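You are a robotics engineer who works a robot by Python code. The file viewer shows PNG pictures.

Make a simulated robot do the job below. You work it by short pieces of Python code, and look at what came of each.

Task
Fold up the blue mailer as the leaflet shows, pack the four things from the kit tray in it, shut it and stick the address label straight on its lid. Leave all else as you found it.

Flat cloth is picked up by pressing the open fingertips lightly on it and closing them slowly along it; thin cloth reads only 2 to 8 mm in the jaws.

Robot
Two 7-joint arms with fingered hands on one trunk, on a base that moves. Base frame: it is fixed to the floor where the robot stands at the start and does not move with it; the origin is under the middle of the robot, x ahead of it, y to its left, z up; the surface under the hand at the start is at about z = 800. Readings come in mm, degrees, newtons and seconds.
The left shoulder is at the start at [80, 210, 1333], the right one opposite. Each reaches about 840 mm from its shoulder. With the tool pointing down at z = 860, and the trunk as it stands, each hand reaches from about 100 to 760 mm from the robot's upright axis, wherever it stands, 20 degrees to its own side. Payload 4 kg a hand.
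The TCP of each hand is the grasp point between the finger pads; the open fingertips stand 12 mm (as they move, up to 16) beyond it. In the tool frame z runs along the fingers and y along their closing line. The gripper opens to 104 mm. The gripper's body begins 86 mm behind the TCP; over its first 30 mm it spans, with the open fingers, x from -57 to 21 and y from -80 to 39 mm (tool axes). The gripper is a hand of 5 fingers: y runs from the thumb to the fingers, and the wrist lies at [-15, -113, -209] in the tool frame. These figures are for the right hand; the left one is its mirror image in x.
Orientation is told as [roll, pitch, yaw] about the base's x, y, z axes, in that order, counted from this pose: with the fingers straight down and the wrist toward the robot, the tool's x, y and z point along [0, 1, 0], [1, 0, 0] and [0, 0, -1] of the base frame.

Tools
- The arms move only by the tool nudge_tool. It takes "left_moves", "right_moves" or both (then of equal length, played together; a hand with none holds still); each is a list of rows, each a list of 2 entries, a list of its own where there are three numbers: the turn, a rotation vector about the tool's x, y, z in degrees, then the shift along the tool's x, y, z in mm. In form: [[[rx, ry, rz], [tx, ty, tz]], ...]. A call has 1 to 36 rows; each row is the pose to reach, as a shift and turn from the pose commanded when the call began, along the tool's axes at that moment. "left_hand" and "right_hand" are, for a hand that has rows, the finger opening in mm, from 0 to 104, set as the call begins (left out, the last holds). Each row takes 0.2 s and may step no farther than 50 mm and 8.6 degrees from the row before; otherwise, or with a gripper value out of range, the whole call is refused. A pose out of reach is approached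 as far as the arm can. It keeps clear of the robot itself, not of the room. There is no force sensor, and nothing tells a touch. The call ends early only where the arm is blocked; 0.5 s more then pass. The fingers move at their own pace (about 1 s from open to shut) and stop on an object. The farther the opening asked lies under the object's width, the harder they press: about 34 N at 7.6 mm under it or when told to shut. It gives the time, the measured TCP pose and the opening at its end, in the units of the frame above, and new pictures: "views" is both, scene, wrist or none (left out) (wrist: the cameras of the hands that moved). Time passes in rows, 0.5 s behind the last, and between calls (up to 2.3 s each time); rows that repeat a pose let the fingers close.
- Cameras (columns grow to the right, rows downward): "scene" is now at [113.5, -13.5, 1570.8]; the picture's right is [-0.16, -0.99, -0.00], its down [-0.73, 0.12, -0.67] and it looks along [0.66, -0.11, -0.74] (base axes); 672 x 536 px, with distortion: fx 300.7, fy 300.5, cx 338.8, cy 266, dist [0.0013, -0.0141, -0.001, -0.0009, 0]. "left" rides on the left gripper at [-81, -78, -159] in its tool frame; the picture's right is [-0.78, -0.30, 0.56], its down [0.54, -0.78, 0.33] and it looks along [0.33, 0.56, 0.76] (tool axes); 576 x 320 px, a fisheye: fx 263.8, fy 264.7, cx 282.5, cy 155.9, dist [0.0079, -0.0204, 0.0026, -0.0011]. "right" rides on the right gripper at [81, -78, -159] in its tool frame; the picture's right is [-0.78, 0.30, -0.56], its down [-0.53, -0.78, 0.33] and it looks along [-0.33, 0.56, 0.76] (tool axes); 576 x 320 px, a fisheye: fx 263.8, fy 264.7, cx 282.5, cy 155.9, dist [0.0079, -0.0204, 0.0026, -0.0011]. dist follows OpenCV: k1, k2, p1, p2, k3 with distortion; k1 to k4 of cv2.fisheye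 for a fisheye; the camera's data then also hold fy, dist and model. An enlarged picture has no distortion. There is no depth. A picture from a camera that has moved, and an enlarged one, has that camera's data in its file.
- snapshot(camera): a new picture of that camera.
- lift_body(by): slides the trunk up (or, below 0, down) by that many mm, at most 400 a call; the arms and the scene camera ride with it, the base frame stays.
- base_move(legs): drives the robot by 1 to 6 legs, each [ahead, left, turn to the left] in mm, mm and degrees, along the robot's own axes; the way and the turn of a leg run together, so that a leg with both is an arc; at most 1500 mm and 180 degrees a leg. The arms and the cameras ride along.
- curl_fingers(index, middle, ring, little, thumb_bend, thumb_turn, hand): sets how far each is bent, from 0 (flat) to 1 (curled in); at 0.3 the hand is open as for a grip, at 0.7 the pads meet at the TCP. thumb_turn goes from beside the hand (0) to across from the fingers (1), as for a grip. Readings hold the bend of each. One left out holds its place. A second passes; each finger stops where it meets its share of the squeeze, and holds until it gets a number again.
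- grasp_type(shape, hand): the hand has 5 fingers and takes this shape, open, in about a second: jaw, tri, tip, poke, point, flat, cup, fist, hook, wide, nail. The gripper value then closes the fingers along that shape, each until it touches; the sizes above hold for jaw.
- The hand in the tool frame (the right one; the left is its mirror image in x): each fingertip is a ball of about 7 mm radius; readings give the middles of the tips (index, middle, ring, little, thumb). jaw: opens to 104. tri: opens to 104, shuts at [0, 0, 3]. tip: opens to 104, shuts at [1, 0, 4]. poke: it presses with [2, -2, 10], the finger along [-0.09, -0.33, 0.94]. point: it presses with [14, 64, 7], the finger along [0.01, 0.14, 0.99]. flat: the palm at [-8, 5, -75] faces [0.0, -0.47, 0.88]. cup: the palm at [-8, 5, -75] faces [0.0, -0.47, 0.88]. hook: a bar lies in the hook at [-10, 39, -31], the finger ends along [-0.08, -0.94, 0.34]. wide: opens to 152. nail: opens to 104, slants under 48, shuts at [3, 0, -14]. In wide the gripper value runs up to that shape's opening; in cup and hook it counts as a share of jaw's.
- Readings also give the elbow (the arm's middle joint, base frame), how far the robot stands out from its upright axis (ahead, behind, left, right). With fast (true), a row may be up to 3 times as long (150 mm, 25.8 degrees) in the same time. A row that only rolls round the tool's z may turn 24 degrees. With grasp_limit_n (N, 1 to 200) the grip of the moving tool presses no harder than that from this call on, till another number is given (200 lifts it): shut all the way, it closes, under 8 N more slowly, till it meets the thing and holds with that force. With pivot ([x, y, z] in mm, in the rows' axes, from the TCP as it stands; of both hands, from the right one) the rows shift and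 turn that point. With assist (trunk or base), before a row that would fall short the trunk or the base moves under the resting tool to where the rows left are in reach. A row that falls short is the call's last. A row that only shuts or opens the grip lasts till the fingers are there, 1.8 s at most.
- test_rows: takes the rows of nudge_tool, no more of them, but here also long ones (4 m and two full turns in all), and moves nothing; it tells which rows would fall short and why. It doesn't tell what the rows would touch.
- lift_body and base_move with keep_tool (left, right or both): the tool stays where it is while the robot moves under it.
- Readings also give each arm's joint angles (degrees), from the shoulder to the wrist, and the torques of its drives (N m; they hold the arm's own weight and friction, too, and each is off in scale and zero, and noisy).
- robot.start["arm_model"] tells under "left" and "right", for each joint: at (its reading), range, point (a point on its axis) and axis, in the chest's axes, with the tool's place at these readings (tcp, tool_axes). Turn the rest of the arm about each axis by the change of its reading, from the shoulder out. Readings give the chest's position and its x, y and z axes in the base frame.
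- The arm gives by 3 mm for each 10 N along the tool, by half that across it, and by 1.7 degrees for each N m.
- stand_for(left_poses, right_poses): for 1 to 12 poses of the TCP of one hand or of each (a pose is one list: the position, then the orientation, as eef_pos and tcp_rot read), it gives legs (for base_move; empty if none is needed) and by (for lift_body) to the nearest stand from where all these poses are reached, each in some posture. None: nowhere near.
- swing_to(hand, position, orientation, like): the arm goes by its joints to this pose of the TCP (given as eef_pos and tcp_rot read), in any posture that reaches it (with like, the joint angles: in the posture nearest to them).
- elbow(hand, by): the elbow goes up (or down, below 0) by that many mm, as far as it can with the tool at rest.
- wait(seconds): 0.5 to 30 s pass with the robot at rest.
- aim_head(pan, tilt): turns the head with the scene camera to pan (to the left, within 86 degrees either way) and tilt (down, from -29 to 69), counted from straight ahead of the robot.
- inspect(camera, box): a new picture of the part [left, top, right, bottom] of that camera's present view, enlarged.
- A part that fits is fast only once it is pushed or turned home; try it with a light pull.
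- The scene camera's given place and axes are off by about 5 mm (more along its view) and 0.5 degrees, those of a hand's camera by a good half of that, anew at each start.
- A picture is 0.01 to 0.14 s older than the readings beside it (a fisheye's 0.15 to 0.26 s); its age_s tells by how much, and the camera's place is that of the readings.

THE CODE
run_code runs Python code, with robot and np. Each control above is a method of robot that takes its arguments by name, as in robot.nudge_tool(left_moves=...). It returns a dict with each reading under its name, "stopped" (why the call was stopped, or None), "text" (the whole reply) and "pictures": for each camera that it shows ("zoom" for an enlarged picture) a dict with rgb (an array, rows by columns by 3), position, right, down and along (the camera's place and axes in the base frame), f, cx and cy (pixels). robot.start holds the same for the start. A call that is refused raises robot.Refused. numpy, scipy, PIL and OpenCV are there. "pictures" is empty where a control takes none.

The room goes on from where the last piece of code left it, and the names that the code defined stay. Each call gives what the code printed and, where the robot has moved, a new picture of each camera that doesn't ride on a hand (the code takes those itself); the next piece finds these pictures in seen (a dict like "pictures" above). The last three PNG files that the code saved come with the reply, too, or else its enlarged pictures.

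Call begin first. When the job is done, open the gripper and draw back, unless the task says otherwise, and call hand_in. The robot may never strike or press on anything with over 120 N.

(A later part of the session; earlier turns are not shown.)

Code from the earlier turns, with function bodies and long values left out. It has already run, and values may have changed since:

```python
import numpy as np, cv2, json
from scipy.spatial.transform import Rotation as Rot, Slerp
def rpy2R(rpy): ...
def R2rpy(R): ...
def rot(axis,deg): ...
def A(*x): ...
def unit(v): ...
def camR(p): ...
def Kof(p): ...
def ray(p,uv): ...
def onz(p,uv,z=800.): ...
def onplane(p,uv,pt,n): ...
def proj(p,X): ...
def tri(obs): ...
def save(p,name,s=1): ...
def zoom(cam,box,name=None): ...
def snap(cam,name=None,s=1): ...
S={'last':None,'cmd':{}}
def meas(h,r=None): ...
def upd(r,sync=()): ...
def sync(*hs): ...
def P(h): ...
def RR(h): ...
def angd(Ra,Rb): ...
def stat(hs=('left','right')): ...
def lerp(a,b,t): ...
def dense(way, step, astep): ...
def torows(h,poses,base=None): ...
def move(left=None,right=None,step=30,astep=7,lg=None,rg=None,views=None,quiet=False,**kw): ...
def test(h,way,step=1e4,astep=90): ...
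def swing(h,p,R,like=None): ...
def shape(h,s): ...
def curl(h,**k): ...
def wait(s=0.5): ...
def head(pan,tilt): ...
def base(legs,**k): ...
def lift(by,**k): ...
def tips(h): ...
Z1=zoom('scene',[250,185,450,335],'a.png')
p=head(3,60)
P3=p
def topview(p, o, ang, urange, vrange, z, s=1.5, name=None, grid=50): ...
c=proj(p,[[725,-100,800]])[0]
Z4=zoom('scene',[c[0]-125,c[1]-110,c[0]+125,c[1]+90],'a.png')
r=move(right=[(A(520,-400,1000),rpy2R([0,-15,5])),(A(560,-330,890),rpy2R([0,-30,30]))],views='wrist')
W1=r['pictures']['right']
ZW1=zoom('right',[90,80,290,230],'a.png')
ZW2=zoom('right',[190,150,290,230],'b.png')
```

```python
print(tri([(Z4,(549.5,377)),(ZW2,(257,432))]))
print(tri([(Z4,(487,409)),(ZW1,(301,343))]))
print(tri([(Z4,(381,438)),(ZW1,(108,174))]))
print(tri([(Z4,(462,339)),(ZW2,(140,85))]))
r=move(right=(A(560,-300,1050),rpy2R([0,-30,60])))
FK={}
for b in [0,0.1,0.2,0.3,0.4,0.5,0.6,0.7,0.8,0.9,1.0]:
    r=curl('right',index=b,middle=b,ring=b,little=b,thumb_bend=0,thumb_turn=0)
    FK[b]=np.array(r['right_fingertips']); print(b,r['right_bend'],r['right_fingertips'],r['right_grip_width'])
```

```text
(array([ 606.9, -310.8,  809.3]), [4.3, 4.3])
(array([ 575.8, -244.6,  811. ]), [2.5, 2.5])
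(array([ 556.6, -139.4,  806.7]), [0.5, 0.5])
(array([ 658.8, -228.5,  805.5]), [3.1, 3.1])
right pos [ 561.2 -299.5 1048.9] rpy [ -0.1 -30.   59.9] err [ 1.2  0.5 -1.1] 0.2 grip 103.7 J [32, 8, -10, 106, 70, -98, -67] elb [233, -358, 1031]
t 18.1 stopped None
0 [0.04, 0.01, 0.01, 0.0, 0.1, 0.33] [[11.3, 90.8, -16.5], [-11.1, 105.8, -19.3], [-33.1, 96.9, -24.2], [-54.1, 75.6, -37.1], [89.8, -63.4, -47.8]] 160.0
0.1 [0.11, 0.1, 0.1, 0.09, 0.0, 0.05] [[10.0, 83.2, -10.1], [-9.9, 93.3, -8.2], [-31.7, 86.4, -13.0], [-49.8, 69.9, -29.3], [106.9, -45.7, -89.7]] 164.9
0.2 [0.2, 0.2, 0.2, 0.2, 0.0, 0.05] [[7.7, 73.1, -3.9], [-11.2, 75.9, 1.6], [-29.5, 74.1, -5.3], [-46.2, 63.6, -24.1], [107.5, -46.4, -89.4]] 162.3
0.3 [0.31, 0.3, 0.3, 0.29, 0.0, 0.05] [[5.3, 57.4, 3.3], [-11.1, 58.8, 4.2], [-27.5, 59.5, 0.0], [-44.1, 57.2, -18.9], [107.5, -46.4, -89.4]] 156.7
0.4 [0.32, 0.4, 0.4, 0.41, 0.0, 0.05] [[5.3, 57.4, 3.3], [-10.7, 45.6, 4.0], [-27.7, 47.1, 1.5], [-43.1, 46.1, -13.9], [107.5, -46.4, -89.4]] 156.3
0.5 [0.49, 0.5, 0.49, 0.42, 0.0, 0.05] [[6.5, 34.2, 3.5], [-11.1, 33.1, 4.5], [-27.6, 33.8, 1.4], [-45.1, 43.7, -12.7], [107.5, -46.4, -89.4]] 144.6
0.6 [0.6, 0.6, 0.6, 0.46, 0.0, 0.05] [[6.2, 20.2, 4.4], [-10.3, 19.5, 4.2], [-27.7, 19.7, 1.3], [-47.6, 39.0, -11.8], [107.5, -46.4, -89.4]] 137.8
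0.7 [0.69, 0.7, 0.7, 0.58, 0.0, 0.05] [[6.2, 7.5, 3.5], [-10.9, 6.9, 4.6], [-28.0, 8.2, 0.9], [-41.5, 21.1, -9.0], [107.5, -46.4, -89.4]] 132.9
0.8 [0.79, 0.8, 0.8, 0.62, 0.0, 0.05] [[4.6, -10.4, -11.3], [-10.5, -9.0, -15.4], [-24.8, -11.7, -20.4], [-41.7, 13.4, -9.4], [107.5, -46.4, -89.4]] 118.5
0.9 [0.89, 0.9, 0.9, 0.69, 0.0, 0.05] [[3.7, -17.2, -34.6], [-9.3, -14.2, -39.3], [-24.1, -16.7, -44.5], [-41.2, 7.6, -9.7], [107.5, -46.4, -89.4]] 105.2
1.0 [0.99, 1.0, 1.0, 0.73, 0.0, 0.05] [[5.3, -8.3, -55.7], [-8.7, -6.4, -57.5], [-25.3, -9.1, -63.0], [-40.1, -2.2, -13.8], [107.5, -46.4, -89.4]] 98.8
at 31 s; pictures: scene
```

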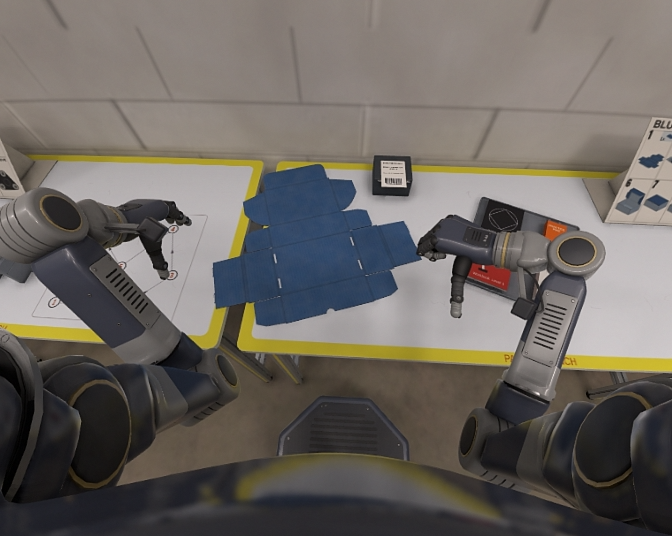

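```python
def Rxz(x,z):
    z=unit(z); x=np.array(x,float); x=unit(x-z*(x@z)); return np.c_[x,np.cross(z,x),z]
def Ryz(y,z):
    z=unit(z); y=np.array(y,float); y=unit(y-z*(y@z)); return np.c_[np.cross(y,z),y,z]
def planeview(p,o,eu,ev,urange,vrange,s=2,grid=20):
    us=np.arange(urange[0],urange[1],1/s); vs=np.arange(vrange[1],vrange[0],-1/s)
    U,V=np.meshgrid(us,vs); X=np.array(o)+U[...,None]*np.array(eu)+V[...,None]*np.array(ev)
    uv=proj(p,X.reshape(-1,3)).reshape(U.shape+(2,)).astype(np.float32)
    im=cv2.remap(np.asarray(p['rgb']),uv[...,0],uv[...,1],cv2.INTER_CUBIC).copy()
    if grid:
        for u in range(int(np.ceil(urange[0]/grid))*grid,int(urange[1]),grid):
            x=int(round((u-urange[0])*s)); cv2.putText(im,str(u),(x-10,10),0,0.3,(255,0,0),1)
            for v in range(int(np.ceil(vrange[0]/grid))*grid,int(vrange[1]),grid):
                y=int(round((vrange[1]-v)*s)); cv2.drawMarker(im,(x,y),(255,255,0),cv2.MARKER_CROSS,3,1)
        for v in range(int(np.ceil(vrange[0]/grid))*grid,int(vrange[1]),grid):
            y=int(round((vrange[1]-v)*s)); cv2.putText(im,str(v),(1,y+3),0,0.3,(255,0,0),1)
    return im
def zoomat(cam,X,half,name=None,p=None):
    p=p or snap(cam); c=proj(p,X).mean(0); H,W=p['rgb'].shape[:2]
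    hx=half; hy=half*(0.8 if cam=='scene' else 1.0)
    hy=min(hy,H/2); x0=np.clip(c[0]-hx,0,W-2*hx); y0=np.clip(c[1]-hy,0,H-2*hy)
    return zoom(cam,[x0,y0,x0+2*hx,y0+2*hy],name)
shape('right','jaw')
tp=A(620,-170,1130); cam=np.array(P3['position'])
x=unit(cam-(tp+A(-50,-50,0))); Rs=Rxz(x,np.cross(x,np.cross(A(0.5,0.85,0),x)))
print(R2rpy(Rs)); print(test('right',(tp,Rs)))
r=move(right=(tp,Rs))
ims=[]; SH={}
for s_ in ['jaw','flat','point','poke','nail','hook']:
    shape('right',s_); r=wait(0.5); SH[s_]=(r['right_bend'],r['right_fingertips']); print(s_,SH[s_])
    pp,R=meas('right'); z=zoomat('scene',pp+R@A(0,0,-70),95)
    im=planeview(z,pp,R[:,1],R[:,2],(-130,130),(-200,40),2)
    for t in r['right_fingertips']:
        uv=proj(z,pp+R@np.array(t)); q=onplane(z,uv,pp,R[:,0])[0]-pp
        cv2.circle(im,(int((q@R[:,1]+130)*2),int((40-q@R[:,2])*2)),14,(0,255,0),1)
    ims.append(im)
save(np.vstack([np.hstack(ims[:3]),np.hstack(ims[3:])]),'a.png')
```

```text
[ 98.4 -35.9 -30.5]
every row is in reach
right fingertips at the last pose, as now bent (base frame): [[657.0, -189.0, 1168.0], [669.0, -193.0, 1156.0], [677.0, -200.0, 1143.0], [676.0, -218.0, 1127.0], [579.0, -145.0, 1095.0]]
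right pos [ 620.  -169.4 1131.4] rpy [ 98.3 -35.8 -30.5] err [0.  0.6 1.4] 0.2 grip 97.2 J [21, -9, -29, 92, 135, -44, -70] elb [159, -318, 1041]
t 36.0 stopped None
jaw ([0.31, 0.3, 0.3, 0.3, 0.34, 0.97], [[5.9, 55.6, 4.1], [-10.7, 59.0, 3.9], [-26.6, 59.0, -0.2], [-43.5, 57.4, -18.9], [0.0, -58.9, 0.8]])
flat ([0.01, 0.0, 0.0, 0.03, 0.7, 0.01], [[12.3, 93.0, -21.2], [-9.8, 105.9, -19.2], [-33.1, 96.5, -24.3], [-54.4, 73.5, -32.5], [40.3, 56.1, -46.4]])
point ([0.29, 1.0, 1.0, 1.0, 0.99, 0.87], [[13.5, 63.0, -0.5], [-9.4, -6.8, -56.8], [-25.1, -8.9, -62.0], [-36.6, -9.8, -67.4], [17.1, 31.1, -27.5]])
poke ([0.71, 0.93, 0.95, 0.96, 1.0, 1.0], [[3.2, -3.0, 2.4], [-9.3, -4.3, -46.6], [-25.4, -7.9, -54.8], [-38.3, -7.7, -62.0], [6.2, -3.5, -41.6]])
nail ([0.31, 0.93, 0.95, 0.96, 0.3, 0.97], [[0.1, 58.1, 2.3], [-9.3, -4.3, -46.6], [-25.4, -7.9, -54.8], [-35.9, -8.6, -61.8], [-0.8, -59.1, 2.3]])
hook ([0.59, 0.52, 0.57, 0.68, 0.76, 0.14], [[7.9, 33.5, -16.0], [-8.9, 36.8, -10.6], [-28.5, 31.0, -14.5], [-45.7, 21.5, -30.2], [48.9, 47.9, -41.3]])
at 48 s; pictures: scene, a.png
```

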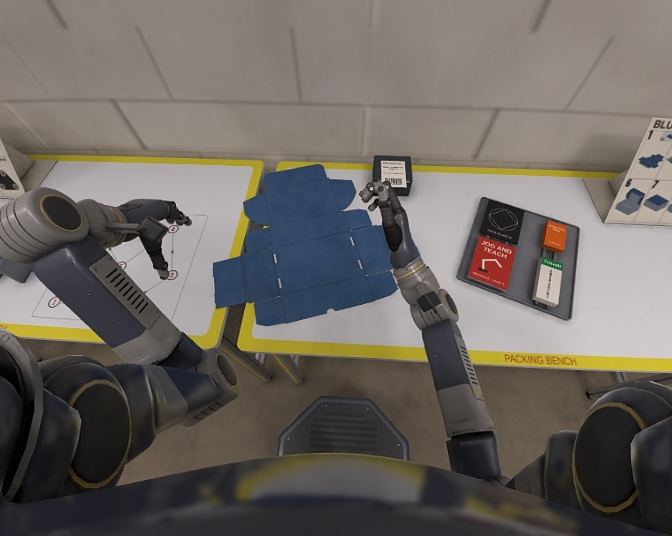

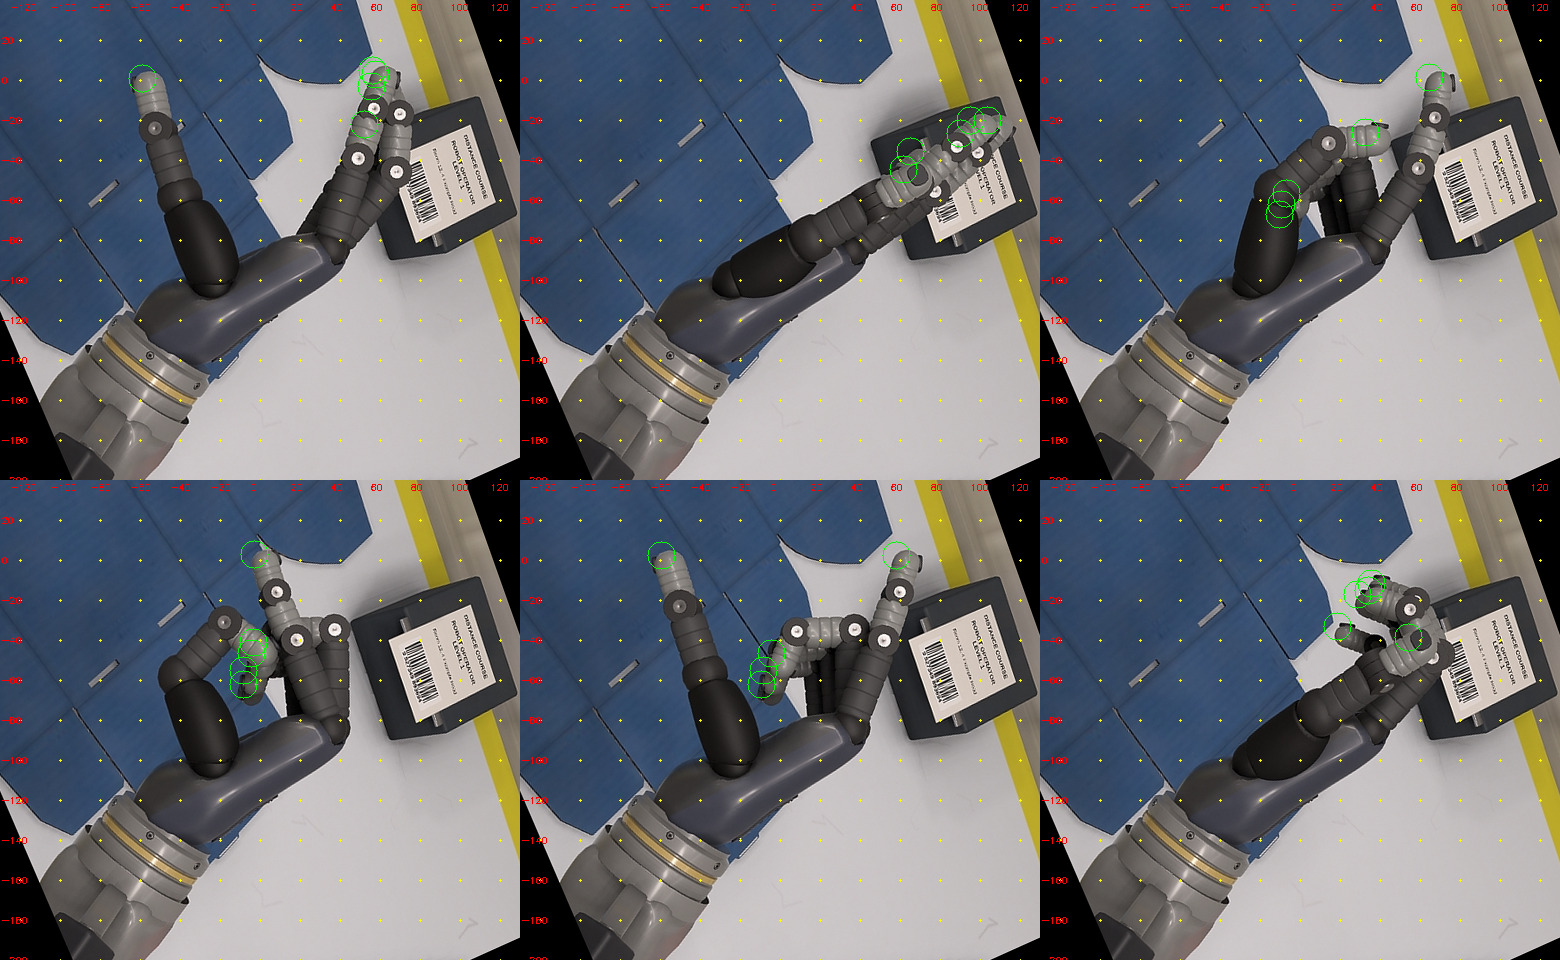

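```python
shape('right','tip'); shape('left','tip')
CAL=[]
def calshot(h):
    wait(0.5); p=snap('scene'); T=tips(h)[[0,4]]
    z=zoomat('scene',T,56,p=p)
    for t in T: CAL.append((z,t))
for tp,rpy in [((620,-170,1200),(80,-30,-20)),((700,-100,920),(60,-30,10)),((560,-350,920),(60,-30,0)),((850,-350,950),(70,-40,-10))]:
    move(right=(A(*tp),rpy2R(rpy)),quiet=True); calshot('right')
move(right=(A(600,-480,1050),rpy2R((30,-30,0))),quiet=True)
for tp,rpy in [((600,100,930),(-60,-30,-10)),((850,0,950),(-70,-40,0)),((650,-50,1150),(-80,-30,10))]:
    move(left=(A(*tp),rpy2R(rpy)),quiet=True); calshot('left')
move(left=(A(600,230,1050),rpy2R((-30,-30,0))))
def calsheet(CAL,name,projf=None):
    tiles=[]
    for i,(z,t) in enumerate(CAL):
        uv=(projf or proj)(z,t)[0]; d=np.linalg.norm(t-z['position']); rad=7*z['f']/d
        s=5; M=np.array([[s,0,125-s*uv[0]],[0,s,125-s*uv[1]]]); s2=18/rad*2.5; M=np.array([[s2,0,125-s2*uv[0]],[0,s2,125-s2*uv[1]]])
        im=cv2.warpAffine(np.asarray(z['rgb']),M,(250,250),flags=cv2.INTER_CUBIC)
        cv2.circle(im,(125,125),45,(0,255,0),1); cv2.putText(im,str(i),(5,15),0,0.5,(255,0,0),1)
        tiles.append(im)
    while len(tiles)%5: tiles.append(tiles[0]*0)
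    save(np.vstack([np.hstack(tiles[i:i+5]) for i in range(0,len(tiles),5)]),name)
calsheet(CAL,'a.png')
```

```text
left pos [ 567.1  242.8 1058.8] rpy [-28.6 -28.4  -1.4] err [-32.9  12.8   8.8] 2.1 grip 97.4 J [28, 16, 55, 101, 62, -110, -49] elb [341, 88, 1043]
t 89.2 stopped None
at 89 s; pictures: scene, a.png
```

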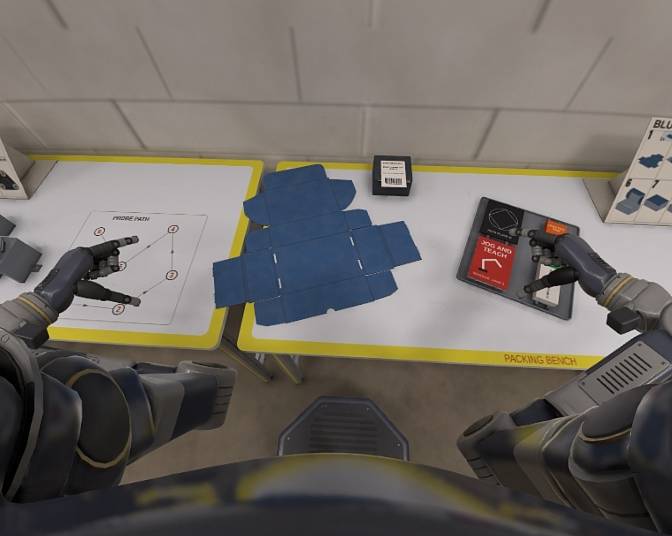

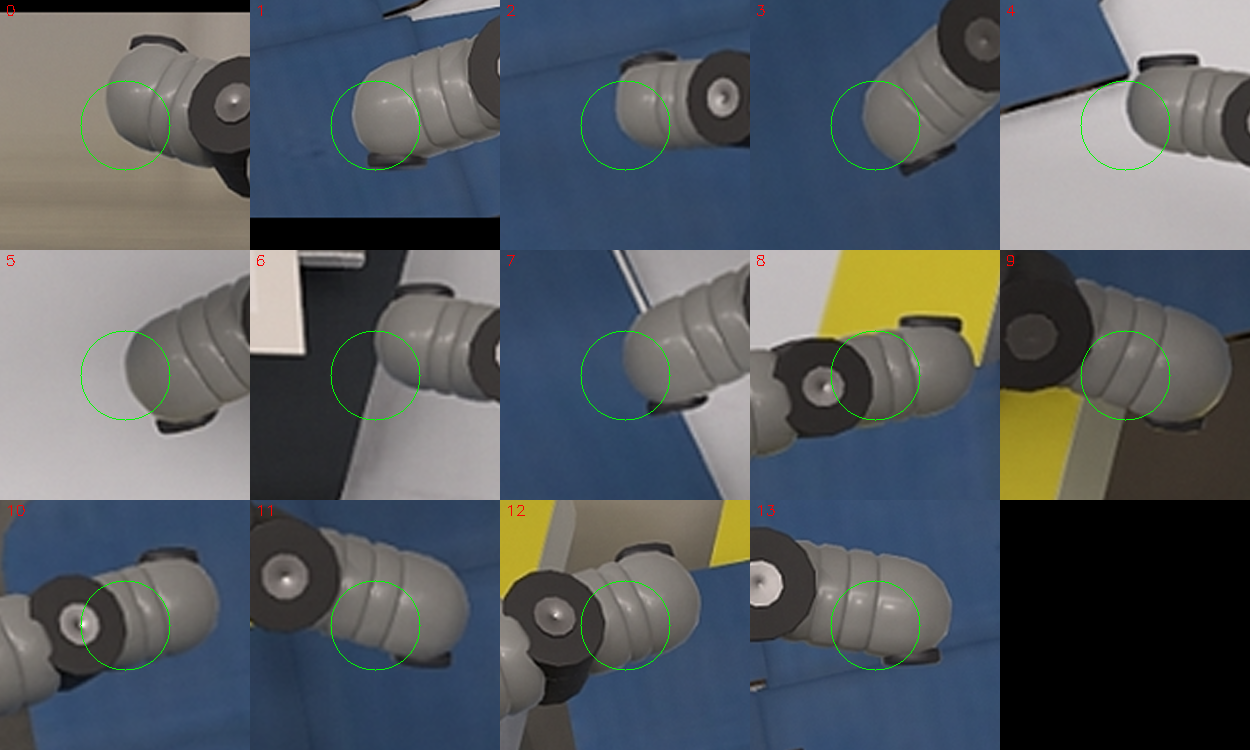

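```python
from scipy.optimize import least_squares
ann=[(153,96),(150,115),(161,104),(162,117),(172,106),(175,120),(172,91),(171,108),(178,119),(181,120),(173,102),(169,107),(154,100),(152,107)]
OBS=[]
for (z,t),a in zip(CAL,ann):
    uv=proj(z,t)[0]; d=np.linalg.norm(t-z['position']); rad=7*z['f']/d; s2=45/rad
    OBS.append((z,t,uv+(np.array(a)-125)/s2,d/z['f']))
print({k:v for k,v in CAL[0][0].items() if k!='rgb'}); print({k:v for k,v in snap('scene').items() if k!='rgb'})
```

```text
{'position': array([ 265.4, -129.4, 1555.3]), 'right': array([-0.1, -1. ,  0. ]), 'down': array([-0.9,  0.1, -0.5]), 'along': array([ 0.5, -0. , -0.9]), 'f': 1796.3, 'cx': 280.6, 'cy': 752.6, 'age_s': 0.024}
{'position': array([ 265. , -129.8, 1555.1]), 'right': array([-0.1, -1. ,  0. ]), 'down': array([-0.9,  0.1, -0.5]), 'along': array([ 0.5, -0. , -0.9]), 'f': 300.7, 'cx': 338.8, 'cy': 266.0, 'fy': 300.5, 'dist': array([ 0., -0., -0., -0.,  0.]), 'model': 'radial', 'age_s': 0.04}
at 91 s; pictures: none, as the robot has not moved
```

```python
def corr(p,x):
    q=dict(p); M=camR(p); M2=Rot.from_rotvec(np.radians(x[:3])).as_matrix()@M
    q['right'],q['down'],q['along']=M2; q['position']=np.array(p['position'])+M.T@x[3:]; q['fixed']=True; return q
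def res(x): return np.r_[np.concatenate([(proj(corr(z,x),t)[0]-uv)*k/0.6 for z,t,uv,k in OBS]),x[:3]/0.5,x[3:]/6]
so=least_squares(res,np.zeros(6)); np.set_printoptions(precision=2); print(so.x, (res(so.x)[:-6]*0.6).reshape(-1,2).T); np.set_printoptions(precision=1)
CX={'scene':so.x,'left':np.zeros(6),'right':np.zeros(6)}
lib3=r'''
def fix(p,cam='scene'): return p if p.get('fixed') else corr(p,CX[cam])
def zoom(cam,box,name=None):
    p=robot.inspect(camera=cam,box=[int(b) for b in box])['pictures']['zoom']
    if name: save(p,name)
    q=fix(p,cam); q['raw']=p; return q
def snap(cam,name=None,s=1):
    p=robot.snapshot(camera=cam)['pictures'][cam]
    if name: save(p,name,s)
    q=fix(p,cam); q['raw']=p; return q
def head(pan,tilt): return fix(upd(robot.aim_head(pan=pan,tilt=tilt))['pictures']['scene'])
def move(left=None,right=None,step=30,astep=7,lg=None,rg=None,views=None,quiet=False,tol=12,**kw):
    way={}
    if left is not None: way['left']=left if isinstance(left,list) else [left]
    if right is not None: way['right']=right if isinstance(right,list) else [right]
    n=max(len(w) for w in way.values())
    for h in way: way[h]=way[h]+[None]*(n-len(way[h]))
    d=dense(way,step,astep); N=len(next(iter(d.values()))); i=0
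    while i<N:
        j=min(N,i+36); a=dict(kw)
        for h in d: a[h+'_moves']=torows(h,d[h][i:j])
        if i==0:
            if lg is not None: a['left_hand']=lg
            if rg is not None: a['right_hand']=rg
        if views and j==N: a['views']=views
        r=upd(robot.nudge_tool(**a))
        for h in d: S['cmd'][h]=d[h][j-1]
        extra=[l for l in r['text'].split('\n') if not any(l.startswith(k) for k in ('clock','left_','right_','trunk travel','robot x','stands out','chest ','head pan','left joints allow','right joints allow'))]
        if extra: print('NOTE:',extra)
        bad=[h for h in d if np.linalg.norm(meas(h)[0]-P(h))>tol or angd(meas(h)[1],RR(h))>6]
        if r['stopped'] or bad:
            print('STOPPED:',r['stopped'],bad); stat(list(d))
            sync(*(bad or list(d))); raise RuntimeError('move fell short')
        i=j
    if not quiet: stat(list(d))
    return r
'''
open('lib3.py','w').write(lib3); exec(lib3)
sync()
r=move(left=(A(600,230,1050),rpy2R((-30,-30,0))))
Z4c=fix(Z4)
print(tri([(Z4c,(549.5,377)),(ZW2,(257,432))]))
print(tri([(Z4c,(487,409)),(ZW1,(301,343))]))
print(tri([(Z4c,(381,438)),(ZW1,(108,174))]))
print(tri([(Z4c,(462,339)),(ZW2,(140,85))]))
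Z1c=fix(Z1)
print(tri([(Z4c,(549.5,377)),(Z1c,(589.5,383))]))
print(tri([(Z4c,(613.5,296)),(Z1c,(649.5,300))]))
print(tri([(Z4c,(54,305)),(Z1c,(22,321))]))
```

```text
[ 0.04  0.51 -0.13 -0.06  1.83  2.16] [[-0.02  0.34  0.87  0.96  0.31  0.28  0.62  0.91 -1.71 -1.74 -0.79  0.09 -0.18  0.23]
 [ 0.99 -1.03  0.72 -1.08 -0.04 -1.6   1.13 -0.77 -1.   -1.17  1.18  0.58  1.4   0.63]]
left pos [ 601.9  229.2 1047.2] rpy [-29.9 -30.    0.2] err [ 1.9 -0.8 -2.8] 0.3 grip 97.4 J [22, 14, 54, 98, 63, -101, -49] elb [327, 79, 1040]
t 94.2 stopped None
(array([ 609.4, -307.1,  804.2]), [0.3, 0.3])
(array([ 579.3, -239.8,  804.3]), [0.7, 0.7])
(array([ 559.3, -133. ,  800.9]), [2.8, 2.8])
(array([ 661.7, -223.8,  800.7]), [0.5, 0.5])
(array([ 605. , -305.1,  814. ]), [0.1, 0.1])
(array([ 696.9, -389.7,  810.4]), [0.2, 0.2])
(array([732.8, 213.4, 801.5]), [0.0, 0.0])
at 95 s; pictures: scene
```

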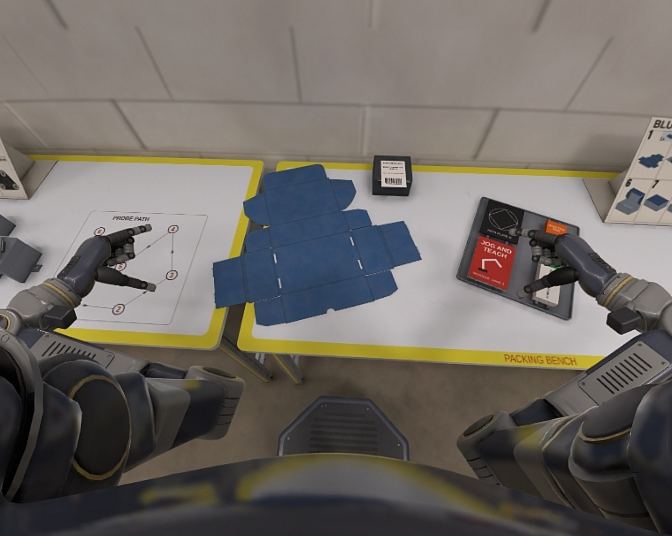

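```python
p=snap('scene')
Za=zoom('scene',[200,140,440,370]); Zb=zoom('scene',[370,140,610,370])
topview(Za,(450,-120),-7.1,(-400,330),(-40,720),800,1.3,'a.png');
topview(Zb,(450,-120),-7.1,(100,760),(-40,720),800,1.3,'b.png');
```

```text
at 97 s; pictures: a.png, b.png
```

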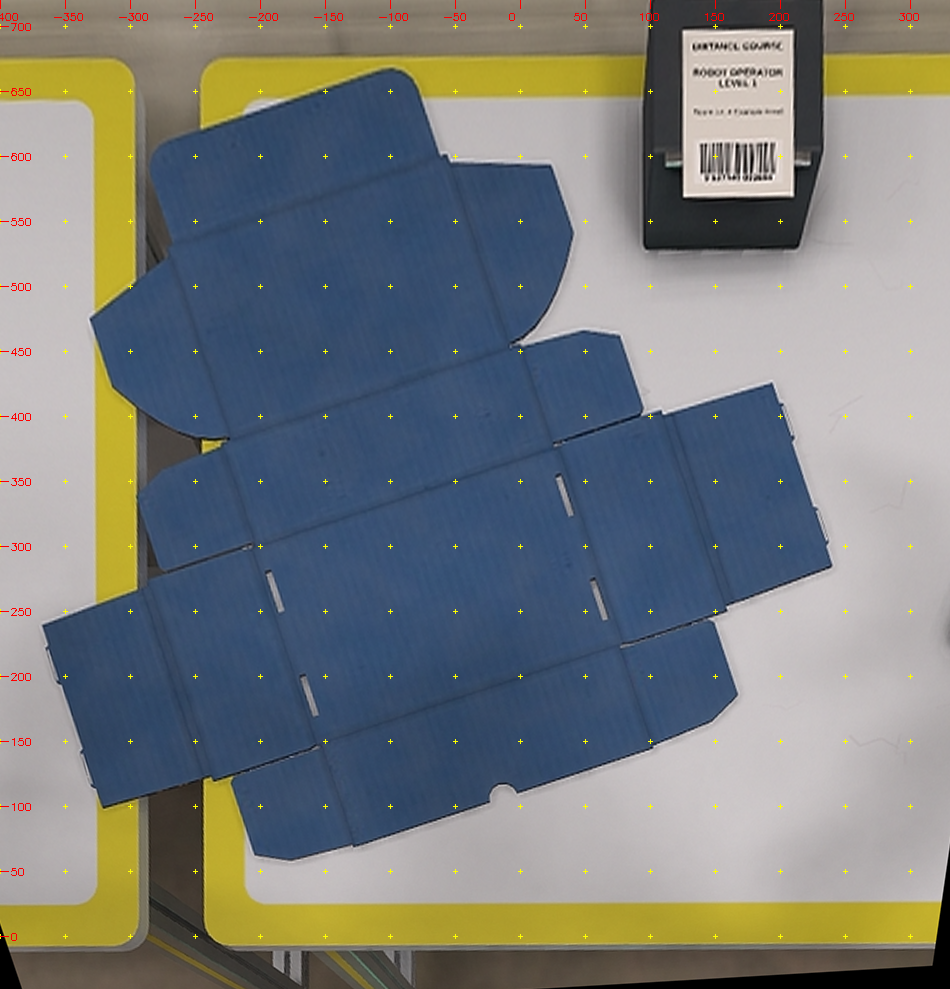

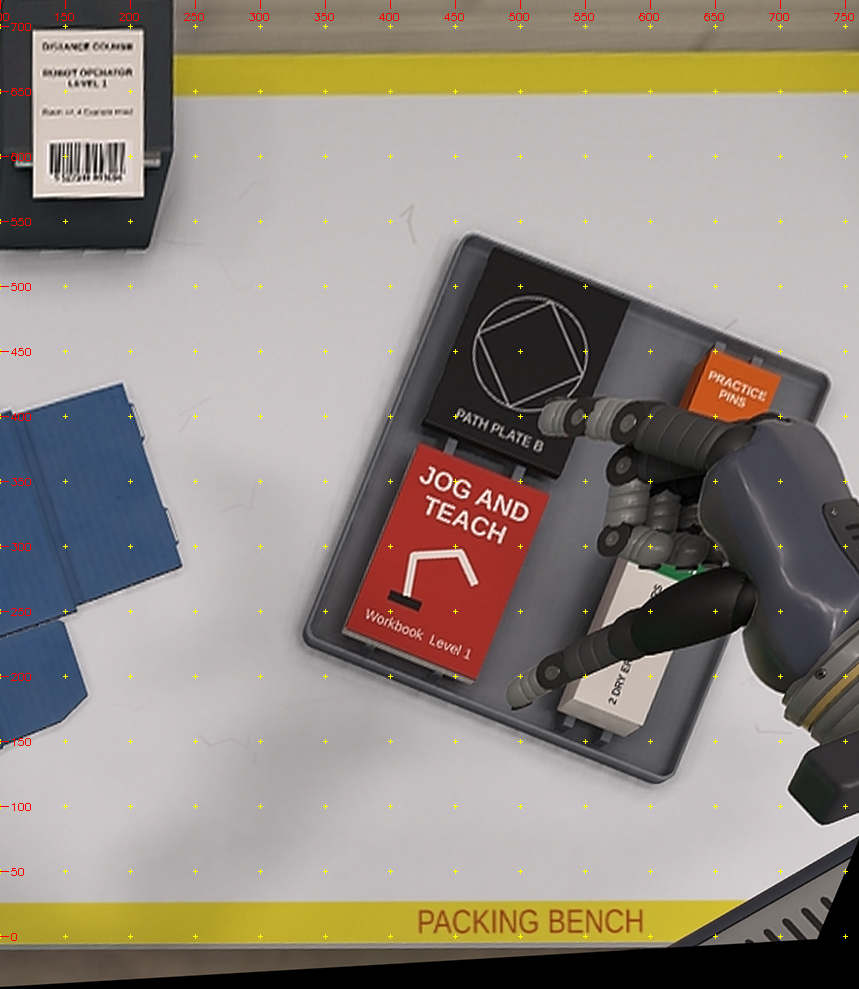

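```python
lib4=r'''
class Fr:
    def __init__(s,x,y,h,z=800.):
        s.o=A(x,y,z); s.h=h; a=np.radians(h); s.M=np.c_[A(np.sin(a),-np.cos(a),0),A(np.cos(a),np.sin(a),0),A(0,0,1)]
    def p(s,*q): return s.o+np.array(q if len(q)>1 else q[0],float)@s.M.T
    def d(s,*q): return np.array(q if len(q)>1 else q[0],float)@s.M.T
    def inv(s,X): return (np.array(X,float)-s.o)@s.M
    def R(s,r,p,y): return rot([0,0,1],s.h)@rpy2R([r,p,y])
    def sub(s,u,v,h): o=s.p(u,v,0); return Fr(o[0],o[1],s.h+h)
    def __repr__(s): q=T.inv(s.o); return 'Fr(T u=%.1f v=%.1f h=%.2f)'%(q[0],q[1],s.h-T.h)
T=Fr(450,-120,-7.05)
HW,HD,WH=124.,80.5,83.
ANG=dict(F=0,K=0,L=0,R=0,Ls=0,Rs=0,Li=0,Ri=0,FL=0,FR=0,KL=0,KR=0,lid=0,tuck=0,DL=0,DR=0)
def panels(B,ang=None,w0=1.5):
    # returns name -> (origin, e_along_hinge, e_out, normal(inner face), polygon[(a,o)])
    a=dict(ANG); a.update(ang or {}); out={}
    def child(par,pt,eh,eo,deg):
        o,n=pt,par; t=np.radians(deg); return o,eh,eo*np.cos(t)+n*np.sin(t),n*np.cos(t)-eo*np.sin(t)
    U,V,W=B.M.T; c=B.p(0,0,w0)
    out['base']=(c,U,V,W,[(-HW,-HD),(HW,-HD),(HW,HD),(-HW,HD)])
    for nm,sg in (('F',-1),('K',1)):
        o,eh,eo,n=child(W,c+sg*HD*V,U,sg*V,a[nm]); out[nm]=(o,eh,eo,n,[(-121,0),(121,0),(121,WH),(-121,WH)])
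        for sd,s2 in (('L',-1),('R',1)):
            out[nm+sd]=child(n,o+s2*121*U,eo,s2*U,a[nm+sd])+([(2,0),(81,0),(79,50),(67,75),(6,75),(2,70)],)
    o,eh,eo,n,_=out['K']
    o,eh,eo,n=child(n,o+WH*eo,U,eo,a['lid']); out['lid']=(o,eh,eo,n,[(-113,0),(113,0),(113,156),(-113,156)])
    out['tuck']=child(n,o+156*eo,U,eo,a['tuck'])+([(-108,0),(108,0),(108,62),(103,73),(90,78),(-90,78),(-103,73),(-108,62)],)
    for sd,s2 in (('L',-1),('R',1)):
        out['D'+sd]=child(n,o+s2*113*U,eo,s2*U,a['D'+sd])+([(3,0),(147,0),(123,74),(67,74),(32,54),(10,26)],)
        o1,eh1,eo1,n1=child(W,c+s2*HW*U,V,s2*U,a[sd]); out[sd]=(o1,eh1,eo1,n1,[(-81,0),(81,0),(81,84),(-81,84)])
        o2,eh2,eo2,n2=child(n1,o1+84*eo1,V,eo1,a[sd+'s']); out[sd+'s']=(o2,eh2,eo2,n2,[(-76,0),(76,0),(76,7),(-76,7)])
        out[sd+'i']=child(n2,o2+7*eo2,V,eo2,a[sd+'i'])+([(-76,0),(76,0),(74,82),(-74,82)],)
    return out
def ppt(pn,a,o,n=0): return pn[0]+a*pn[1]+o*pn[2]+n*pn[3]
def ppoly(pn): return np.array([ppt(pn,a,o) for a,o in pn[4]])
def overlay(p,B,ang=None,name=None,only=None,s=1.5,pts=None,w0=2.5):
    im=cv2.resize(np.asarray(p['rgb']),None,fx=s,fy=s,interpolation=cv2.INTER_CUBIC)
    for k,pn in panels(B,ang,w0).items():
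        if only and k not in only: continue
        X=ppoly(pn); X=np.vstack([np.linspace(X[i],X[(i+1)%len(X)],6) for i in range(len(X))])
        cv2.polylines(im,[(((proj(p,X)+.5)*s-.5)*16).astype(np.int32)],True,(255,255,0),1,cv2.LINE_AA,4)
    if pts is not None:
        for uv in proj(p,pts): cv2.circle(im,tuple(((uv+.5)*s).astype(int)),3,(255,0,0),-1)
    if name: save(im,name)
    return im
def seg(a,b,r,d=5):
    n=max(2,int(np.linalg.norm(np.array(b)-a)/d)+1); return np.c_[np.linspace(a,b,n),np.full(n,r) if np.isscalar(r) else np.linspace(r[0],r[1],n)]
def knee(a,b,l1,l2,hint):
    d=np.linalg.norm(b-a); e=(b-a)/d
    if d>=l1+l2: return a+e*d*l1/(l1+l2)
    x=(l1*l1-l2*l2+d*d)/(2*d); hh=np.sqrt(max(l1*l1-x*x,0)); return a+e*x+unit(hint-e*(hint@e))*hh
def handspheres(h,ft=None):
    ft=np.array(S['last'][h+'_fingertips'] if ft is None else ft,float); m=A(1,1,1) if h=='right' else A(-1,1,1); ft=ft*m; parts={}
    for i,(nm,mc) in enumerate((('index',A(13,34,-83)),('middle',A(-8,38,-81)),('ring',A(-29,34,-83)),('little',A(-49,28,-89)))):
        t=ft[i]; e=unit(t-mc); hint=A(0,e[2],-e[1]); d=np.linalg.norm(t-mc)
        k=knee(mc,t,46,41 if d>70 else 36,hint); k2=knee(k,t,25,18,A(0,(t-k)[2],-(t-k)[1]))
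        parts[nm]=np.vstack([seg(mc,k,10),seg(k,k2,8.5),seg(k2,t,(8,7))])
    tb=A(14,-24,-100); t=ft[4]; e=unit(t-tb); hint=A(0,-e[2],e[1]) if abs(e[0])<0.6 else A(1,0,0)
    k=knee(tb,t,46,62 if t[1]<-20 else 52,hint); parts['thumb']=np.vstack([seg(tb,k,15),seg(k,t,(11,8))])
    parts['palm']=np.vstack([seg(A(x2,-38,-122),A(x,26,-88),(17,13)) for x,x2 in ((11,2),(-7,-9),(-27,-21),(-45,-32))])
    parts['wrist']=np.vstack([seg(A(-15,-62,-142),A(-15,-85,-172),31),seg(A(-15,-92,-181),A(-15,-113,-209),(36,48))])
    parts['cam']=np.vstack([seg(A(81,-78,-159),A(85,-85,-169),22),seg(A(85,-85,-169),A(10,-95,-185),7)])
    for k in parts: parts[k][:,:3]*=m
    return parts
def world(parts,pose): return {k:np.c_[pose[0]+v[:,:3]@pose[1].T,v[:,3]] for k,v in parts.items()}
def pdist(pn,X):
    q=X-pn[0]; a=q@pn[1]; o=q@pn[2]; n=q@pn[3]; Pg=np.array(pn[4],float); Q=np.c_[a,o]; d=np.full(len(X),1e9); cr=[]
    for i in range(len(Pg)):
        s0=Pg[i]; e=Pg[(i+1)%len(Pg)]-s0; t=np.clip((Q-s0)@e/(e@e),0,1); d=np.minimum(d,np.linalg.norm(Q-s0-t[:,None]*e,axis=1)); cr.append(e[0]*(Q-s0)[:,1]-e[1]*(Q-s0)[:,0])
    cr=np.array(cr); ins=(cr>=0).all(0)|(cr<=0).all(0); d[ins]=0
    return np.hypot(d,n)-1.5
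def tabled(X):
    q=T.inv(X); return np.hypot(np.maximum(-7-q[:,1],0),np.maximum(q[:,2],0)+np.maximum(-35-q[:,2],0))+np.where((q[:,1]>-7)&(q[:,2]<0)&(q[:,2]>-35),q[:,2],0)
def clear(h,pose,B=None,ang=None,ft=None,other=None,lim=12):
    Wd=world(handspheres(h,ft),pose); out=[]
    pn=panels(B,ang) if B is not None else {}
    for k,v in Wd.items():
        d=(tabled(v[:,:3])-v[:,3]).min()
        if d<lim: out.append((round(d,1),k,'table'))
        for n,q in pn.items():
            d=(pdist(q,v[:,:3])-v[:,3]).min()
            if d<lim: out.append((round(d,1),k,n))
        if other is not None:
            for n,q in other.items():
                d=(np.linalg.norm(v[:,None,:3]-q[None,:,:3],axis=2)-v[:,None,3]-q[None,:,3]).min()
                if d<lim+15: out.append((round(d,1),k,'o_'+n))
    return ' '.join('%s/%s:%.0f'%(b,c,a) for a,b,c in sorted(out)[:7])
def hw(h,pose=None,ft=None): return world(handspheres(h,ft),pose or meas(h))
def at(pt,R,tp): return (np.array(pt,float)-R@np.array(tp,float),R)
def ft(h,i=None):
    f=np.array(S['last'][h+'_fingertips'],float); return f if i is None else f[i]
def fitB(p,corr_):
    # corr_: list of ((u,v,w),(px,py))
    def res(x): b=Fr(*x); return np.concatenate([b.inv(onz(p,uv,800+q[2])[0])[:2]-q[:2] for q,uv in corr_])
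    s=least_squares(res,[650,-100,0]); print('fit res',res(s.x)); return Fr(*s.x)
'''
open('lib4.py','w').write(lib4); exec(lib4)
B=T.sub(-65,262,18.5)
overlay(Za,B,name='a.png',s=2);
topview(Za,B.o,B.h,(-320,320),(-180,420),803,1.8,'b.png');
```

```text
at 97 s; pictures: a.png, b.png
```

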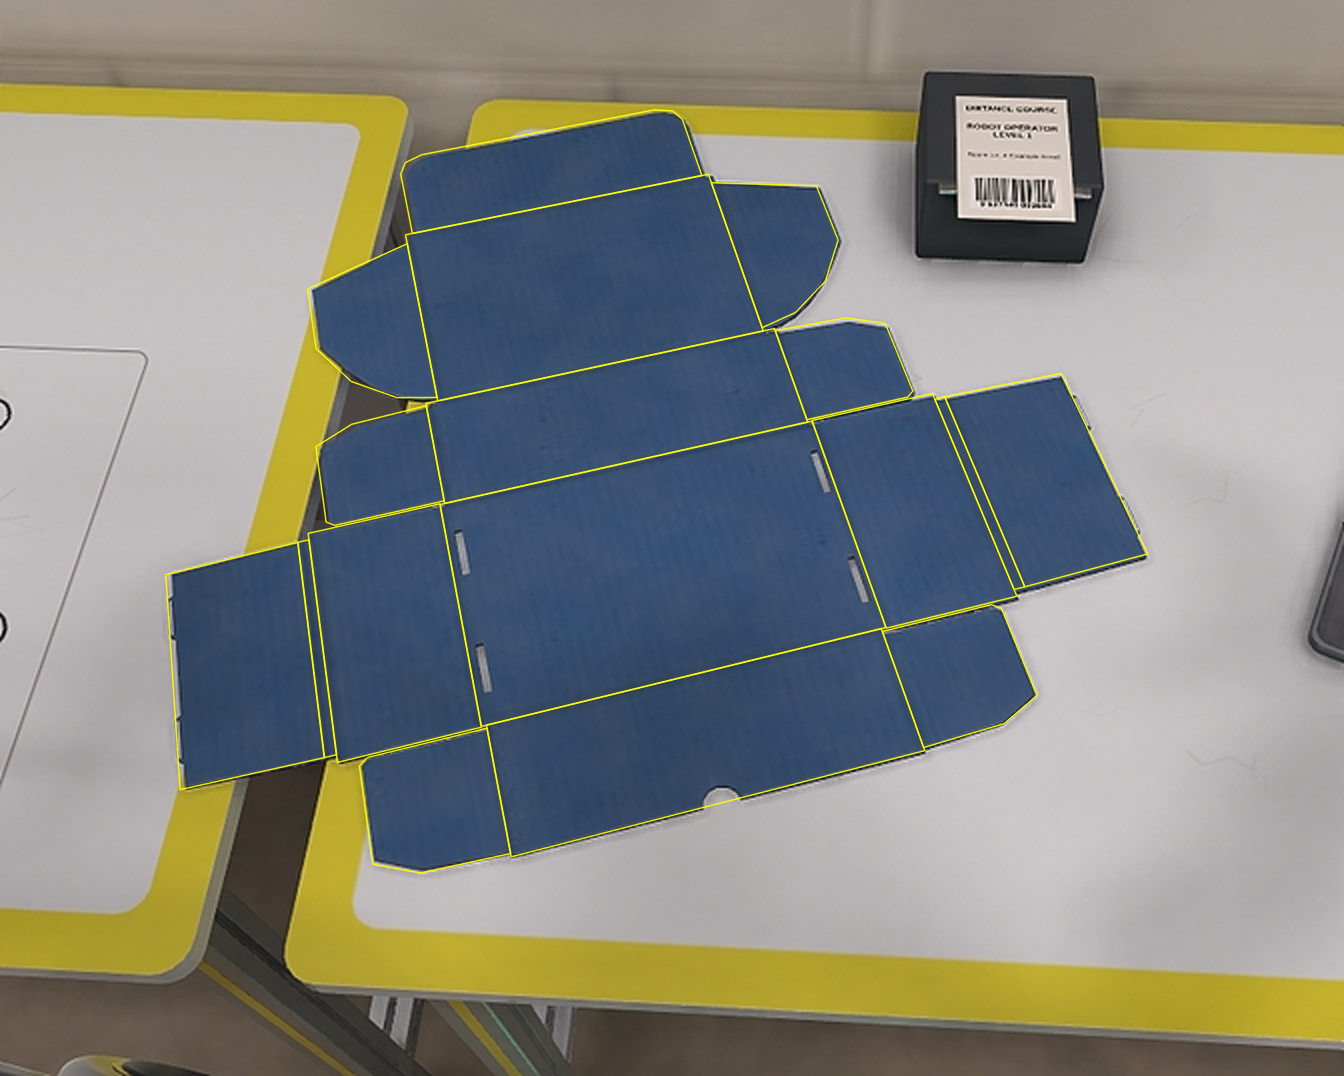

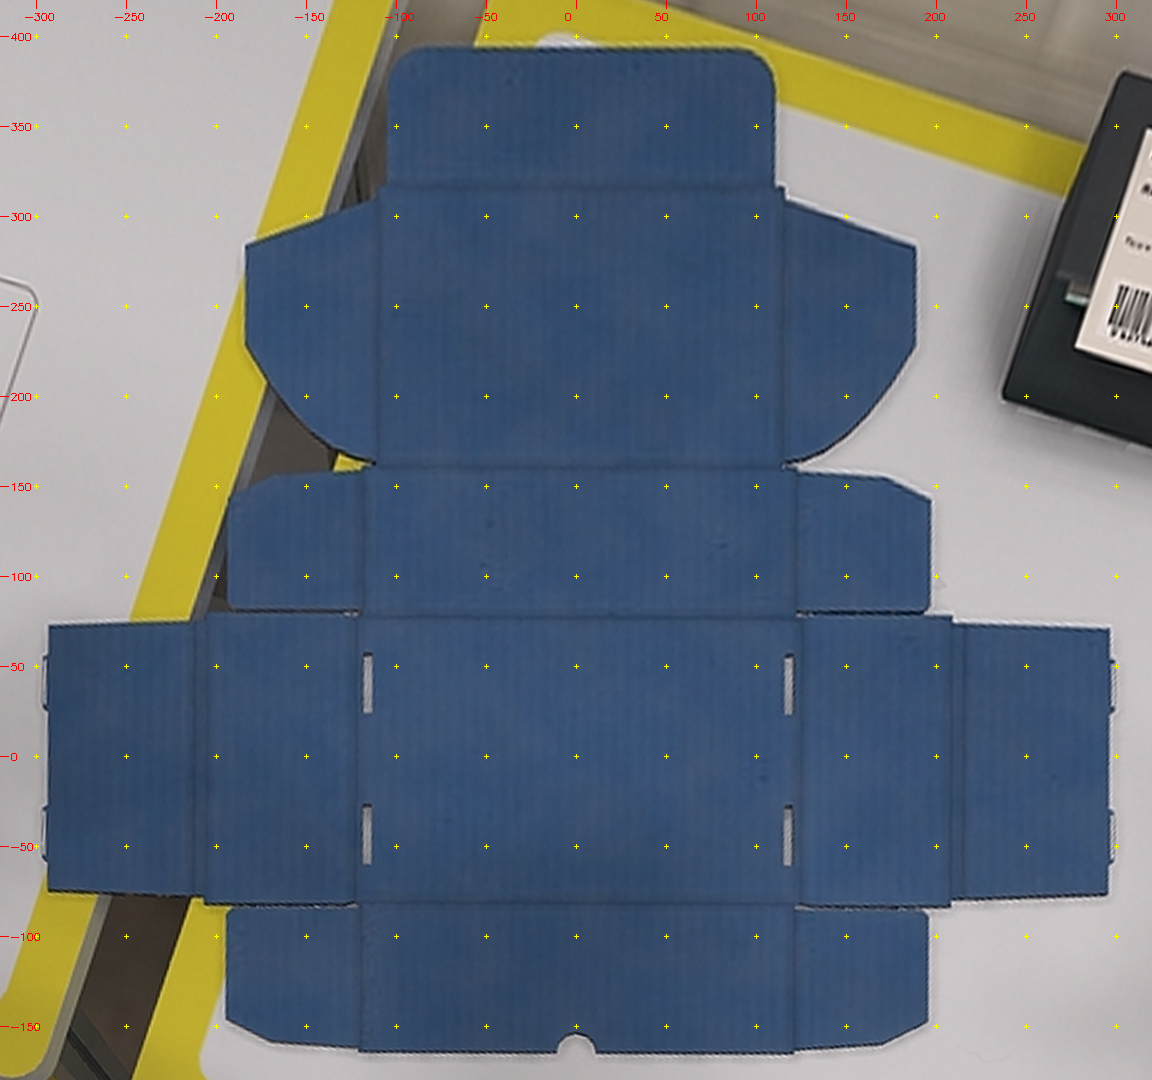

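```python
HW,HD=123.5,80.
B=B.sub(1,-2,-0.1)
shape('left','jaw'); wait(0.5); sync()
Rl=B.R(0,0,-90)
print(test('left',[(B.p(-10,0,100),Rl),(B.p(-10,0,10),Rl),(T.p(-40,115,10),T.R(0,0,-90))]))
r=move(left=[(B.p(-60,0,150),Rl),(B.p(-10,0,60),Rl)])
sync('left')
r=move(left=(B.p(-10,0,22),Rl),step=15)
for w in (17,15,13,11):
    r=move(left=(B.p(-10,0,w),Rl),quiet=True); print(w,B.inv(meas('left')[0]),B.inv(tips('left'))[:,2],r['left_joint torques'],r['left_bend'])
```

```text
every row is in reach
left fingertips at the last pose, as now bent (base frame): [[557.0, -151.0, 812.0], [574.0, -153.0, 810.0], [590.0, -157.0, 814.0], [605.0, -152.0, 831.0], [577.0, -34.0, 812.0]]
left pos [714.1 -79.6 862. ] rpy [  0.3  -0.2 -78.8] err [-0.2 -0.4  2. ] 0.4 grip 101.2 J [-6, 31, 13, 56, 30, -80, -82] elb [403, 46, 1068]
t 106.0 stopped None
left pos [714.2 -76.  825.5] rpy [ -0.1  -0.2 -78.8] err [-0.1  3.2  3.5] 0.3 grip 101.2 J [-5, 32, 13, 48, 31, -74, -86] elb [408, 42, 1068]
t 107.3 stopped None
17 [-10.3   1.   21.2] [18.9 17.  21.3 38.5 17.9] [-0.38, 11.25, -0.7, 5.82, 0.86, -0.1, 0.01] [0.31, 0.3, 0.3, 0.34, 0.3, 0.97]
15 [-12.3   1.7  19.3] [16.9 15.  19.3 36.5 16.1] [-0.04, 12.06, -0.78, 5.44, 0.9, -0.02, -0.06] [0.31, 0.3, 0.3, 0.34, 0.3, 0.97]
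13 [-11.1   0.8  17.4] [15.1 13.2 17.5 34.7 14.1] [0.16, 11.07, -0.57, 5.79, 0.89, -0.14, -0.07] [0.31, 0.3, 0.3, 0.34, 0.3, 0.97]
11 [-12.4   0.6  14.4] [12.4 10.5 14.8 32.1 10.8] [-0.35, 10.92, -0.93, 5.31, 0.78, -0.05, -0.02] [0.31, 0.3, 0.3, 0.34, 0.3, 0.97]
at 112 s; pictures: scene
```

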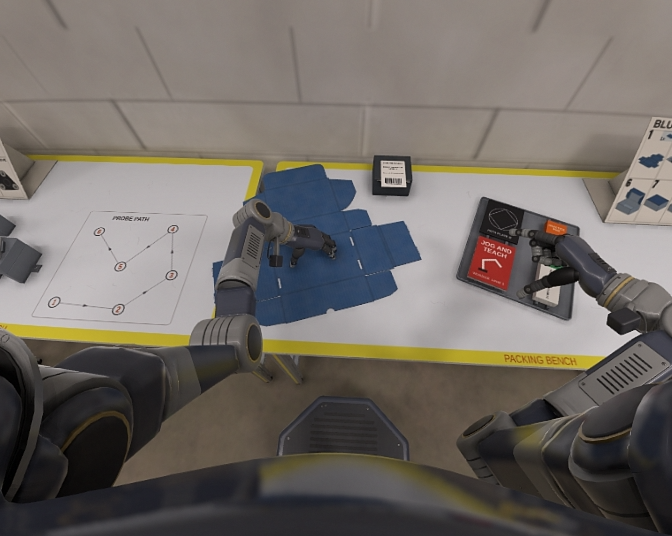

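```python
for w in (9,7,5):
    r=move(left=(B.p(-10,0,w),Rl),quiet=True); print(w,B.inv(meas('left')[0]),B.inv(tips('left'))[:,2],r['left_joint torques'],r['left_bend'],r['left_tcp_rot'])
print(r['text'])
```

```text
9 [-12.5   0.5  13.9] [12.  10.1 14.5 31.7 10.2] [-0.58, 10.19, -0.96, 3.91, 0.59, -0.13, -0.06] [0.31, 0.3, 0.3, 0.34, 0.3, 0.97] [0.1, -0.6, -78.8]
7 [-10.5   0.4  13.9] [12.4 10.8 14.8 32.   9.8] [-1.05, 8.57, -1.17, 2.89, 0.02, 0.02, -0.06] [0.31, 0.31, 0.3, 0.34, 0.3, 0.97] [0.0, -1.0, -78.6]
5 [-10.6   0.2  13.5] [12.2 10.6 14.7 32.   9.1] [-1.05, 7.83, -1.37, 1.74, -0.16, 0.33, -0.07] [0.31, 0.31, 0.3, 0.34, 0.3, 0.97] [0.2, -1.2, -78.7]
clock: 116.0
left_eef_pos: [714.3, -78.6, 813.5]
left_tcp_rot: [0.2, -1.2, -78.7]
left_grip_width: 100.3
left_shape: jaw
left_bend: [0.31, 0.31, 0.3, 0.34, 0.3, 0.97]
left_fingertips: [[-5.4, 58.3, 2.5], [10.9, 57.6, 4.1], [27.6, 59.7, 0.1], [43.0, 54.0, -17.2], [-0.1, -60.0, 3.1]]
left_joint angles: [-4.5, 32.4, 13.6, 44.8, 32.0, -71.5, -88.6]
left_joint torques: [-1.05, 7.83, -1.37, 1.74, -0.16, 0.33, -0.07]
left_elbow: [410.1, 43.5, 1070.9]
right_eef_pos: [532.2, -481.4, 1060.0]
right_tcp_rot: [27.6, -27.3, 1.9]
right_grip_width: 92.5
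right_shape: tip
right_bend: [0.32, 0.93, 0.95, 0.96, 0.11, 0.97]
right_fingertips: [[0.7, 57.9, 1.5], [-9.1, -3.8, -47.2], [-25.5, -6.9, -54.9], [-36.3, -8.2, -62.1], [-0.2, -59.0, 0.8]]
right_joint angles: [55.7, 7.6, 0.5, 104.8, 70.1, -96.1, -42.2]
right_joint torques: [-0.07, 5.3, 0.43, 4.54, 1.05, 0.53, 0.01]
right_elbow: [228.4, -356.7, 1032.6]
left joints allow a turn about the tool's z of: [30.0, -170.0]
trunk travel left (down, up): [-709.0, 131.0]
robot x, y, heading: [165.5, -118.4, -6.7]
stands out: [607.0, 270.0, 281.0, 510.0]
chest position: [165.0, -121.3, 1333.0]
chest axes: [[0.9932, -0.1168, -0.0003], [0.1168, 0.9932, 0.0001], [0.0003, -0.0001, 1.0]]
head pan, tilt: [2.9, 60.0]
at 116 s; pictures: scene
```

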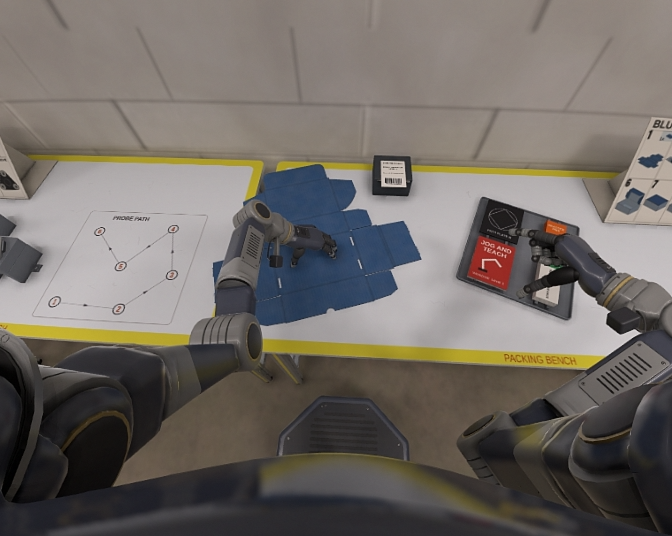

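```python
Bt=T.sub(-30,115,0)
def carry(pose,B0,B1):
    Rm=B1.M@B0.M.T; return (B1.o+Rm@(pose[0]-B0.o),Rm@pose[1])
g=(B.p(-10,0,6),Rl)
r=move(left=[g,carry(g,B,Bt)],step=10,astep=2)
print(r['left_joint torques'],B.inv(tips('left'))[:,2])
B=Bt
Z=zoom('scene',[190,170,470,400]); overlay(Z,B,name='a.png',s=2);
```

```text
left pos [572.4 -95.6 812.4] rpy [  0.6  -1.  -96.3] err [ 3.4 -1.2  6.4] 1.4 grip 94.0 J [-13, 10, 12, 74, 36, -83, -93] elb [298, 65, 1037]
t 122.0 stopped None
[-1.15, 3.45, -1.71, 1.76, -0.25, -0.87, -0.04] [10.9 10.4 13.6 33.4 10.9]
at 123 s; pictures: scene, a.png
```

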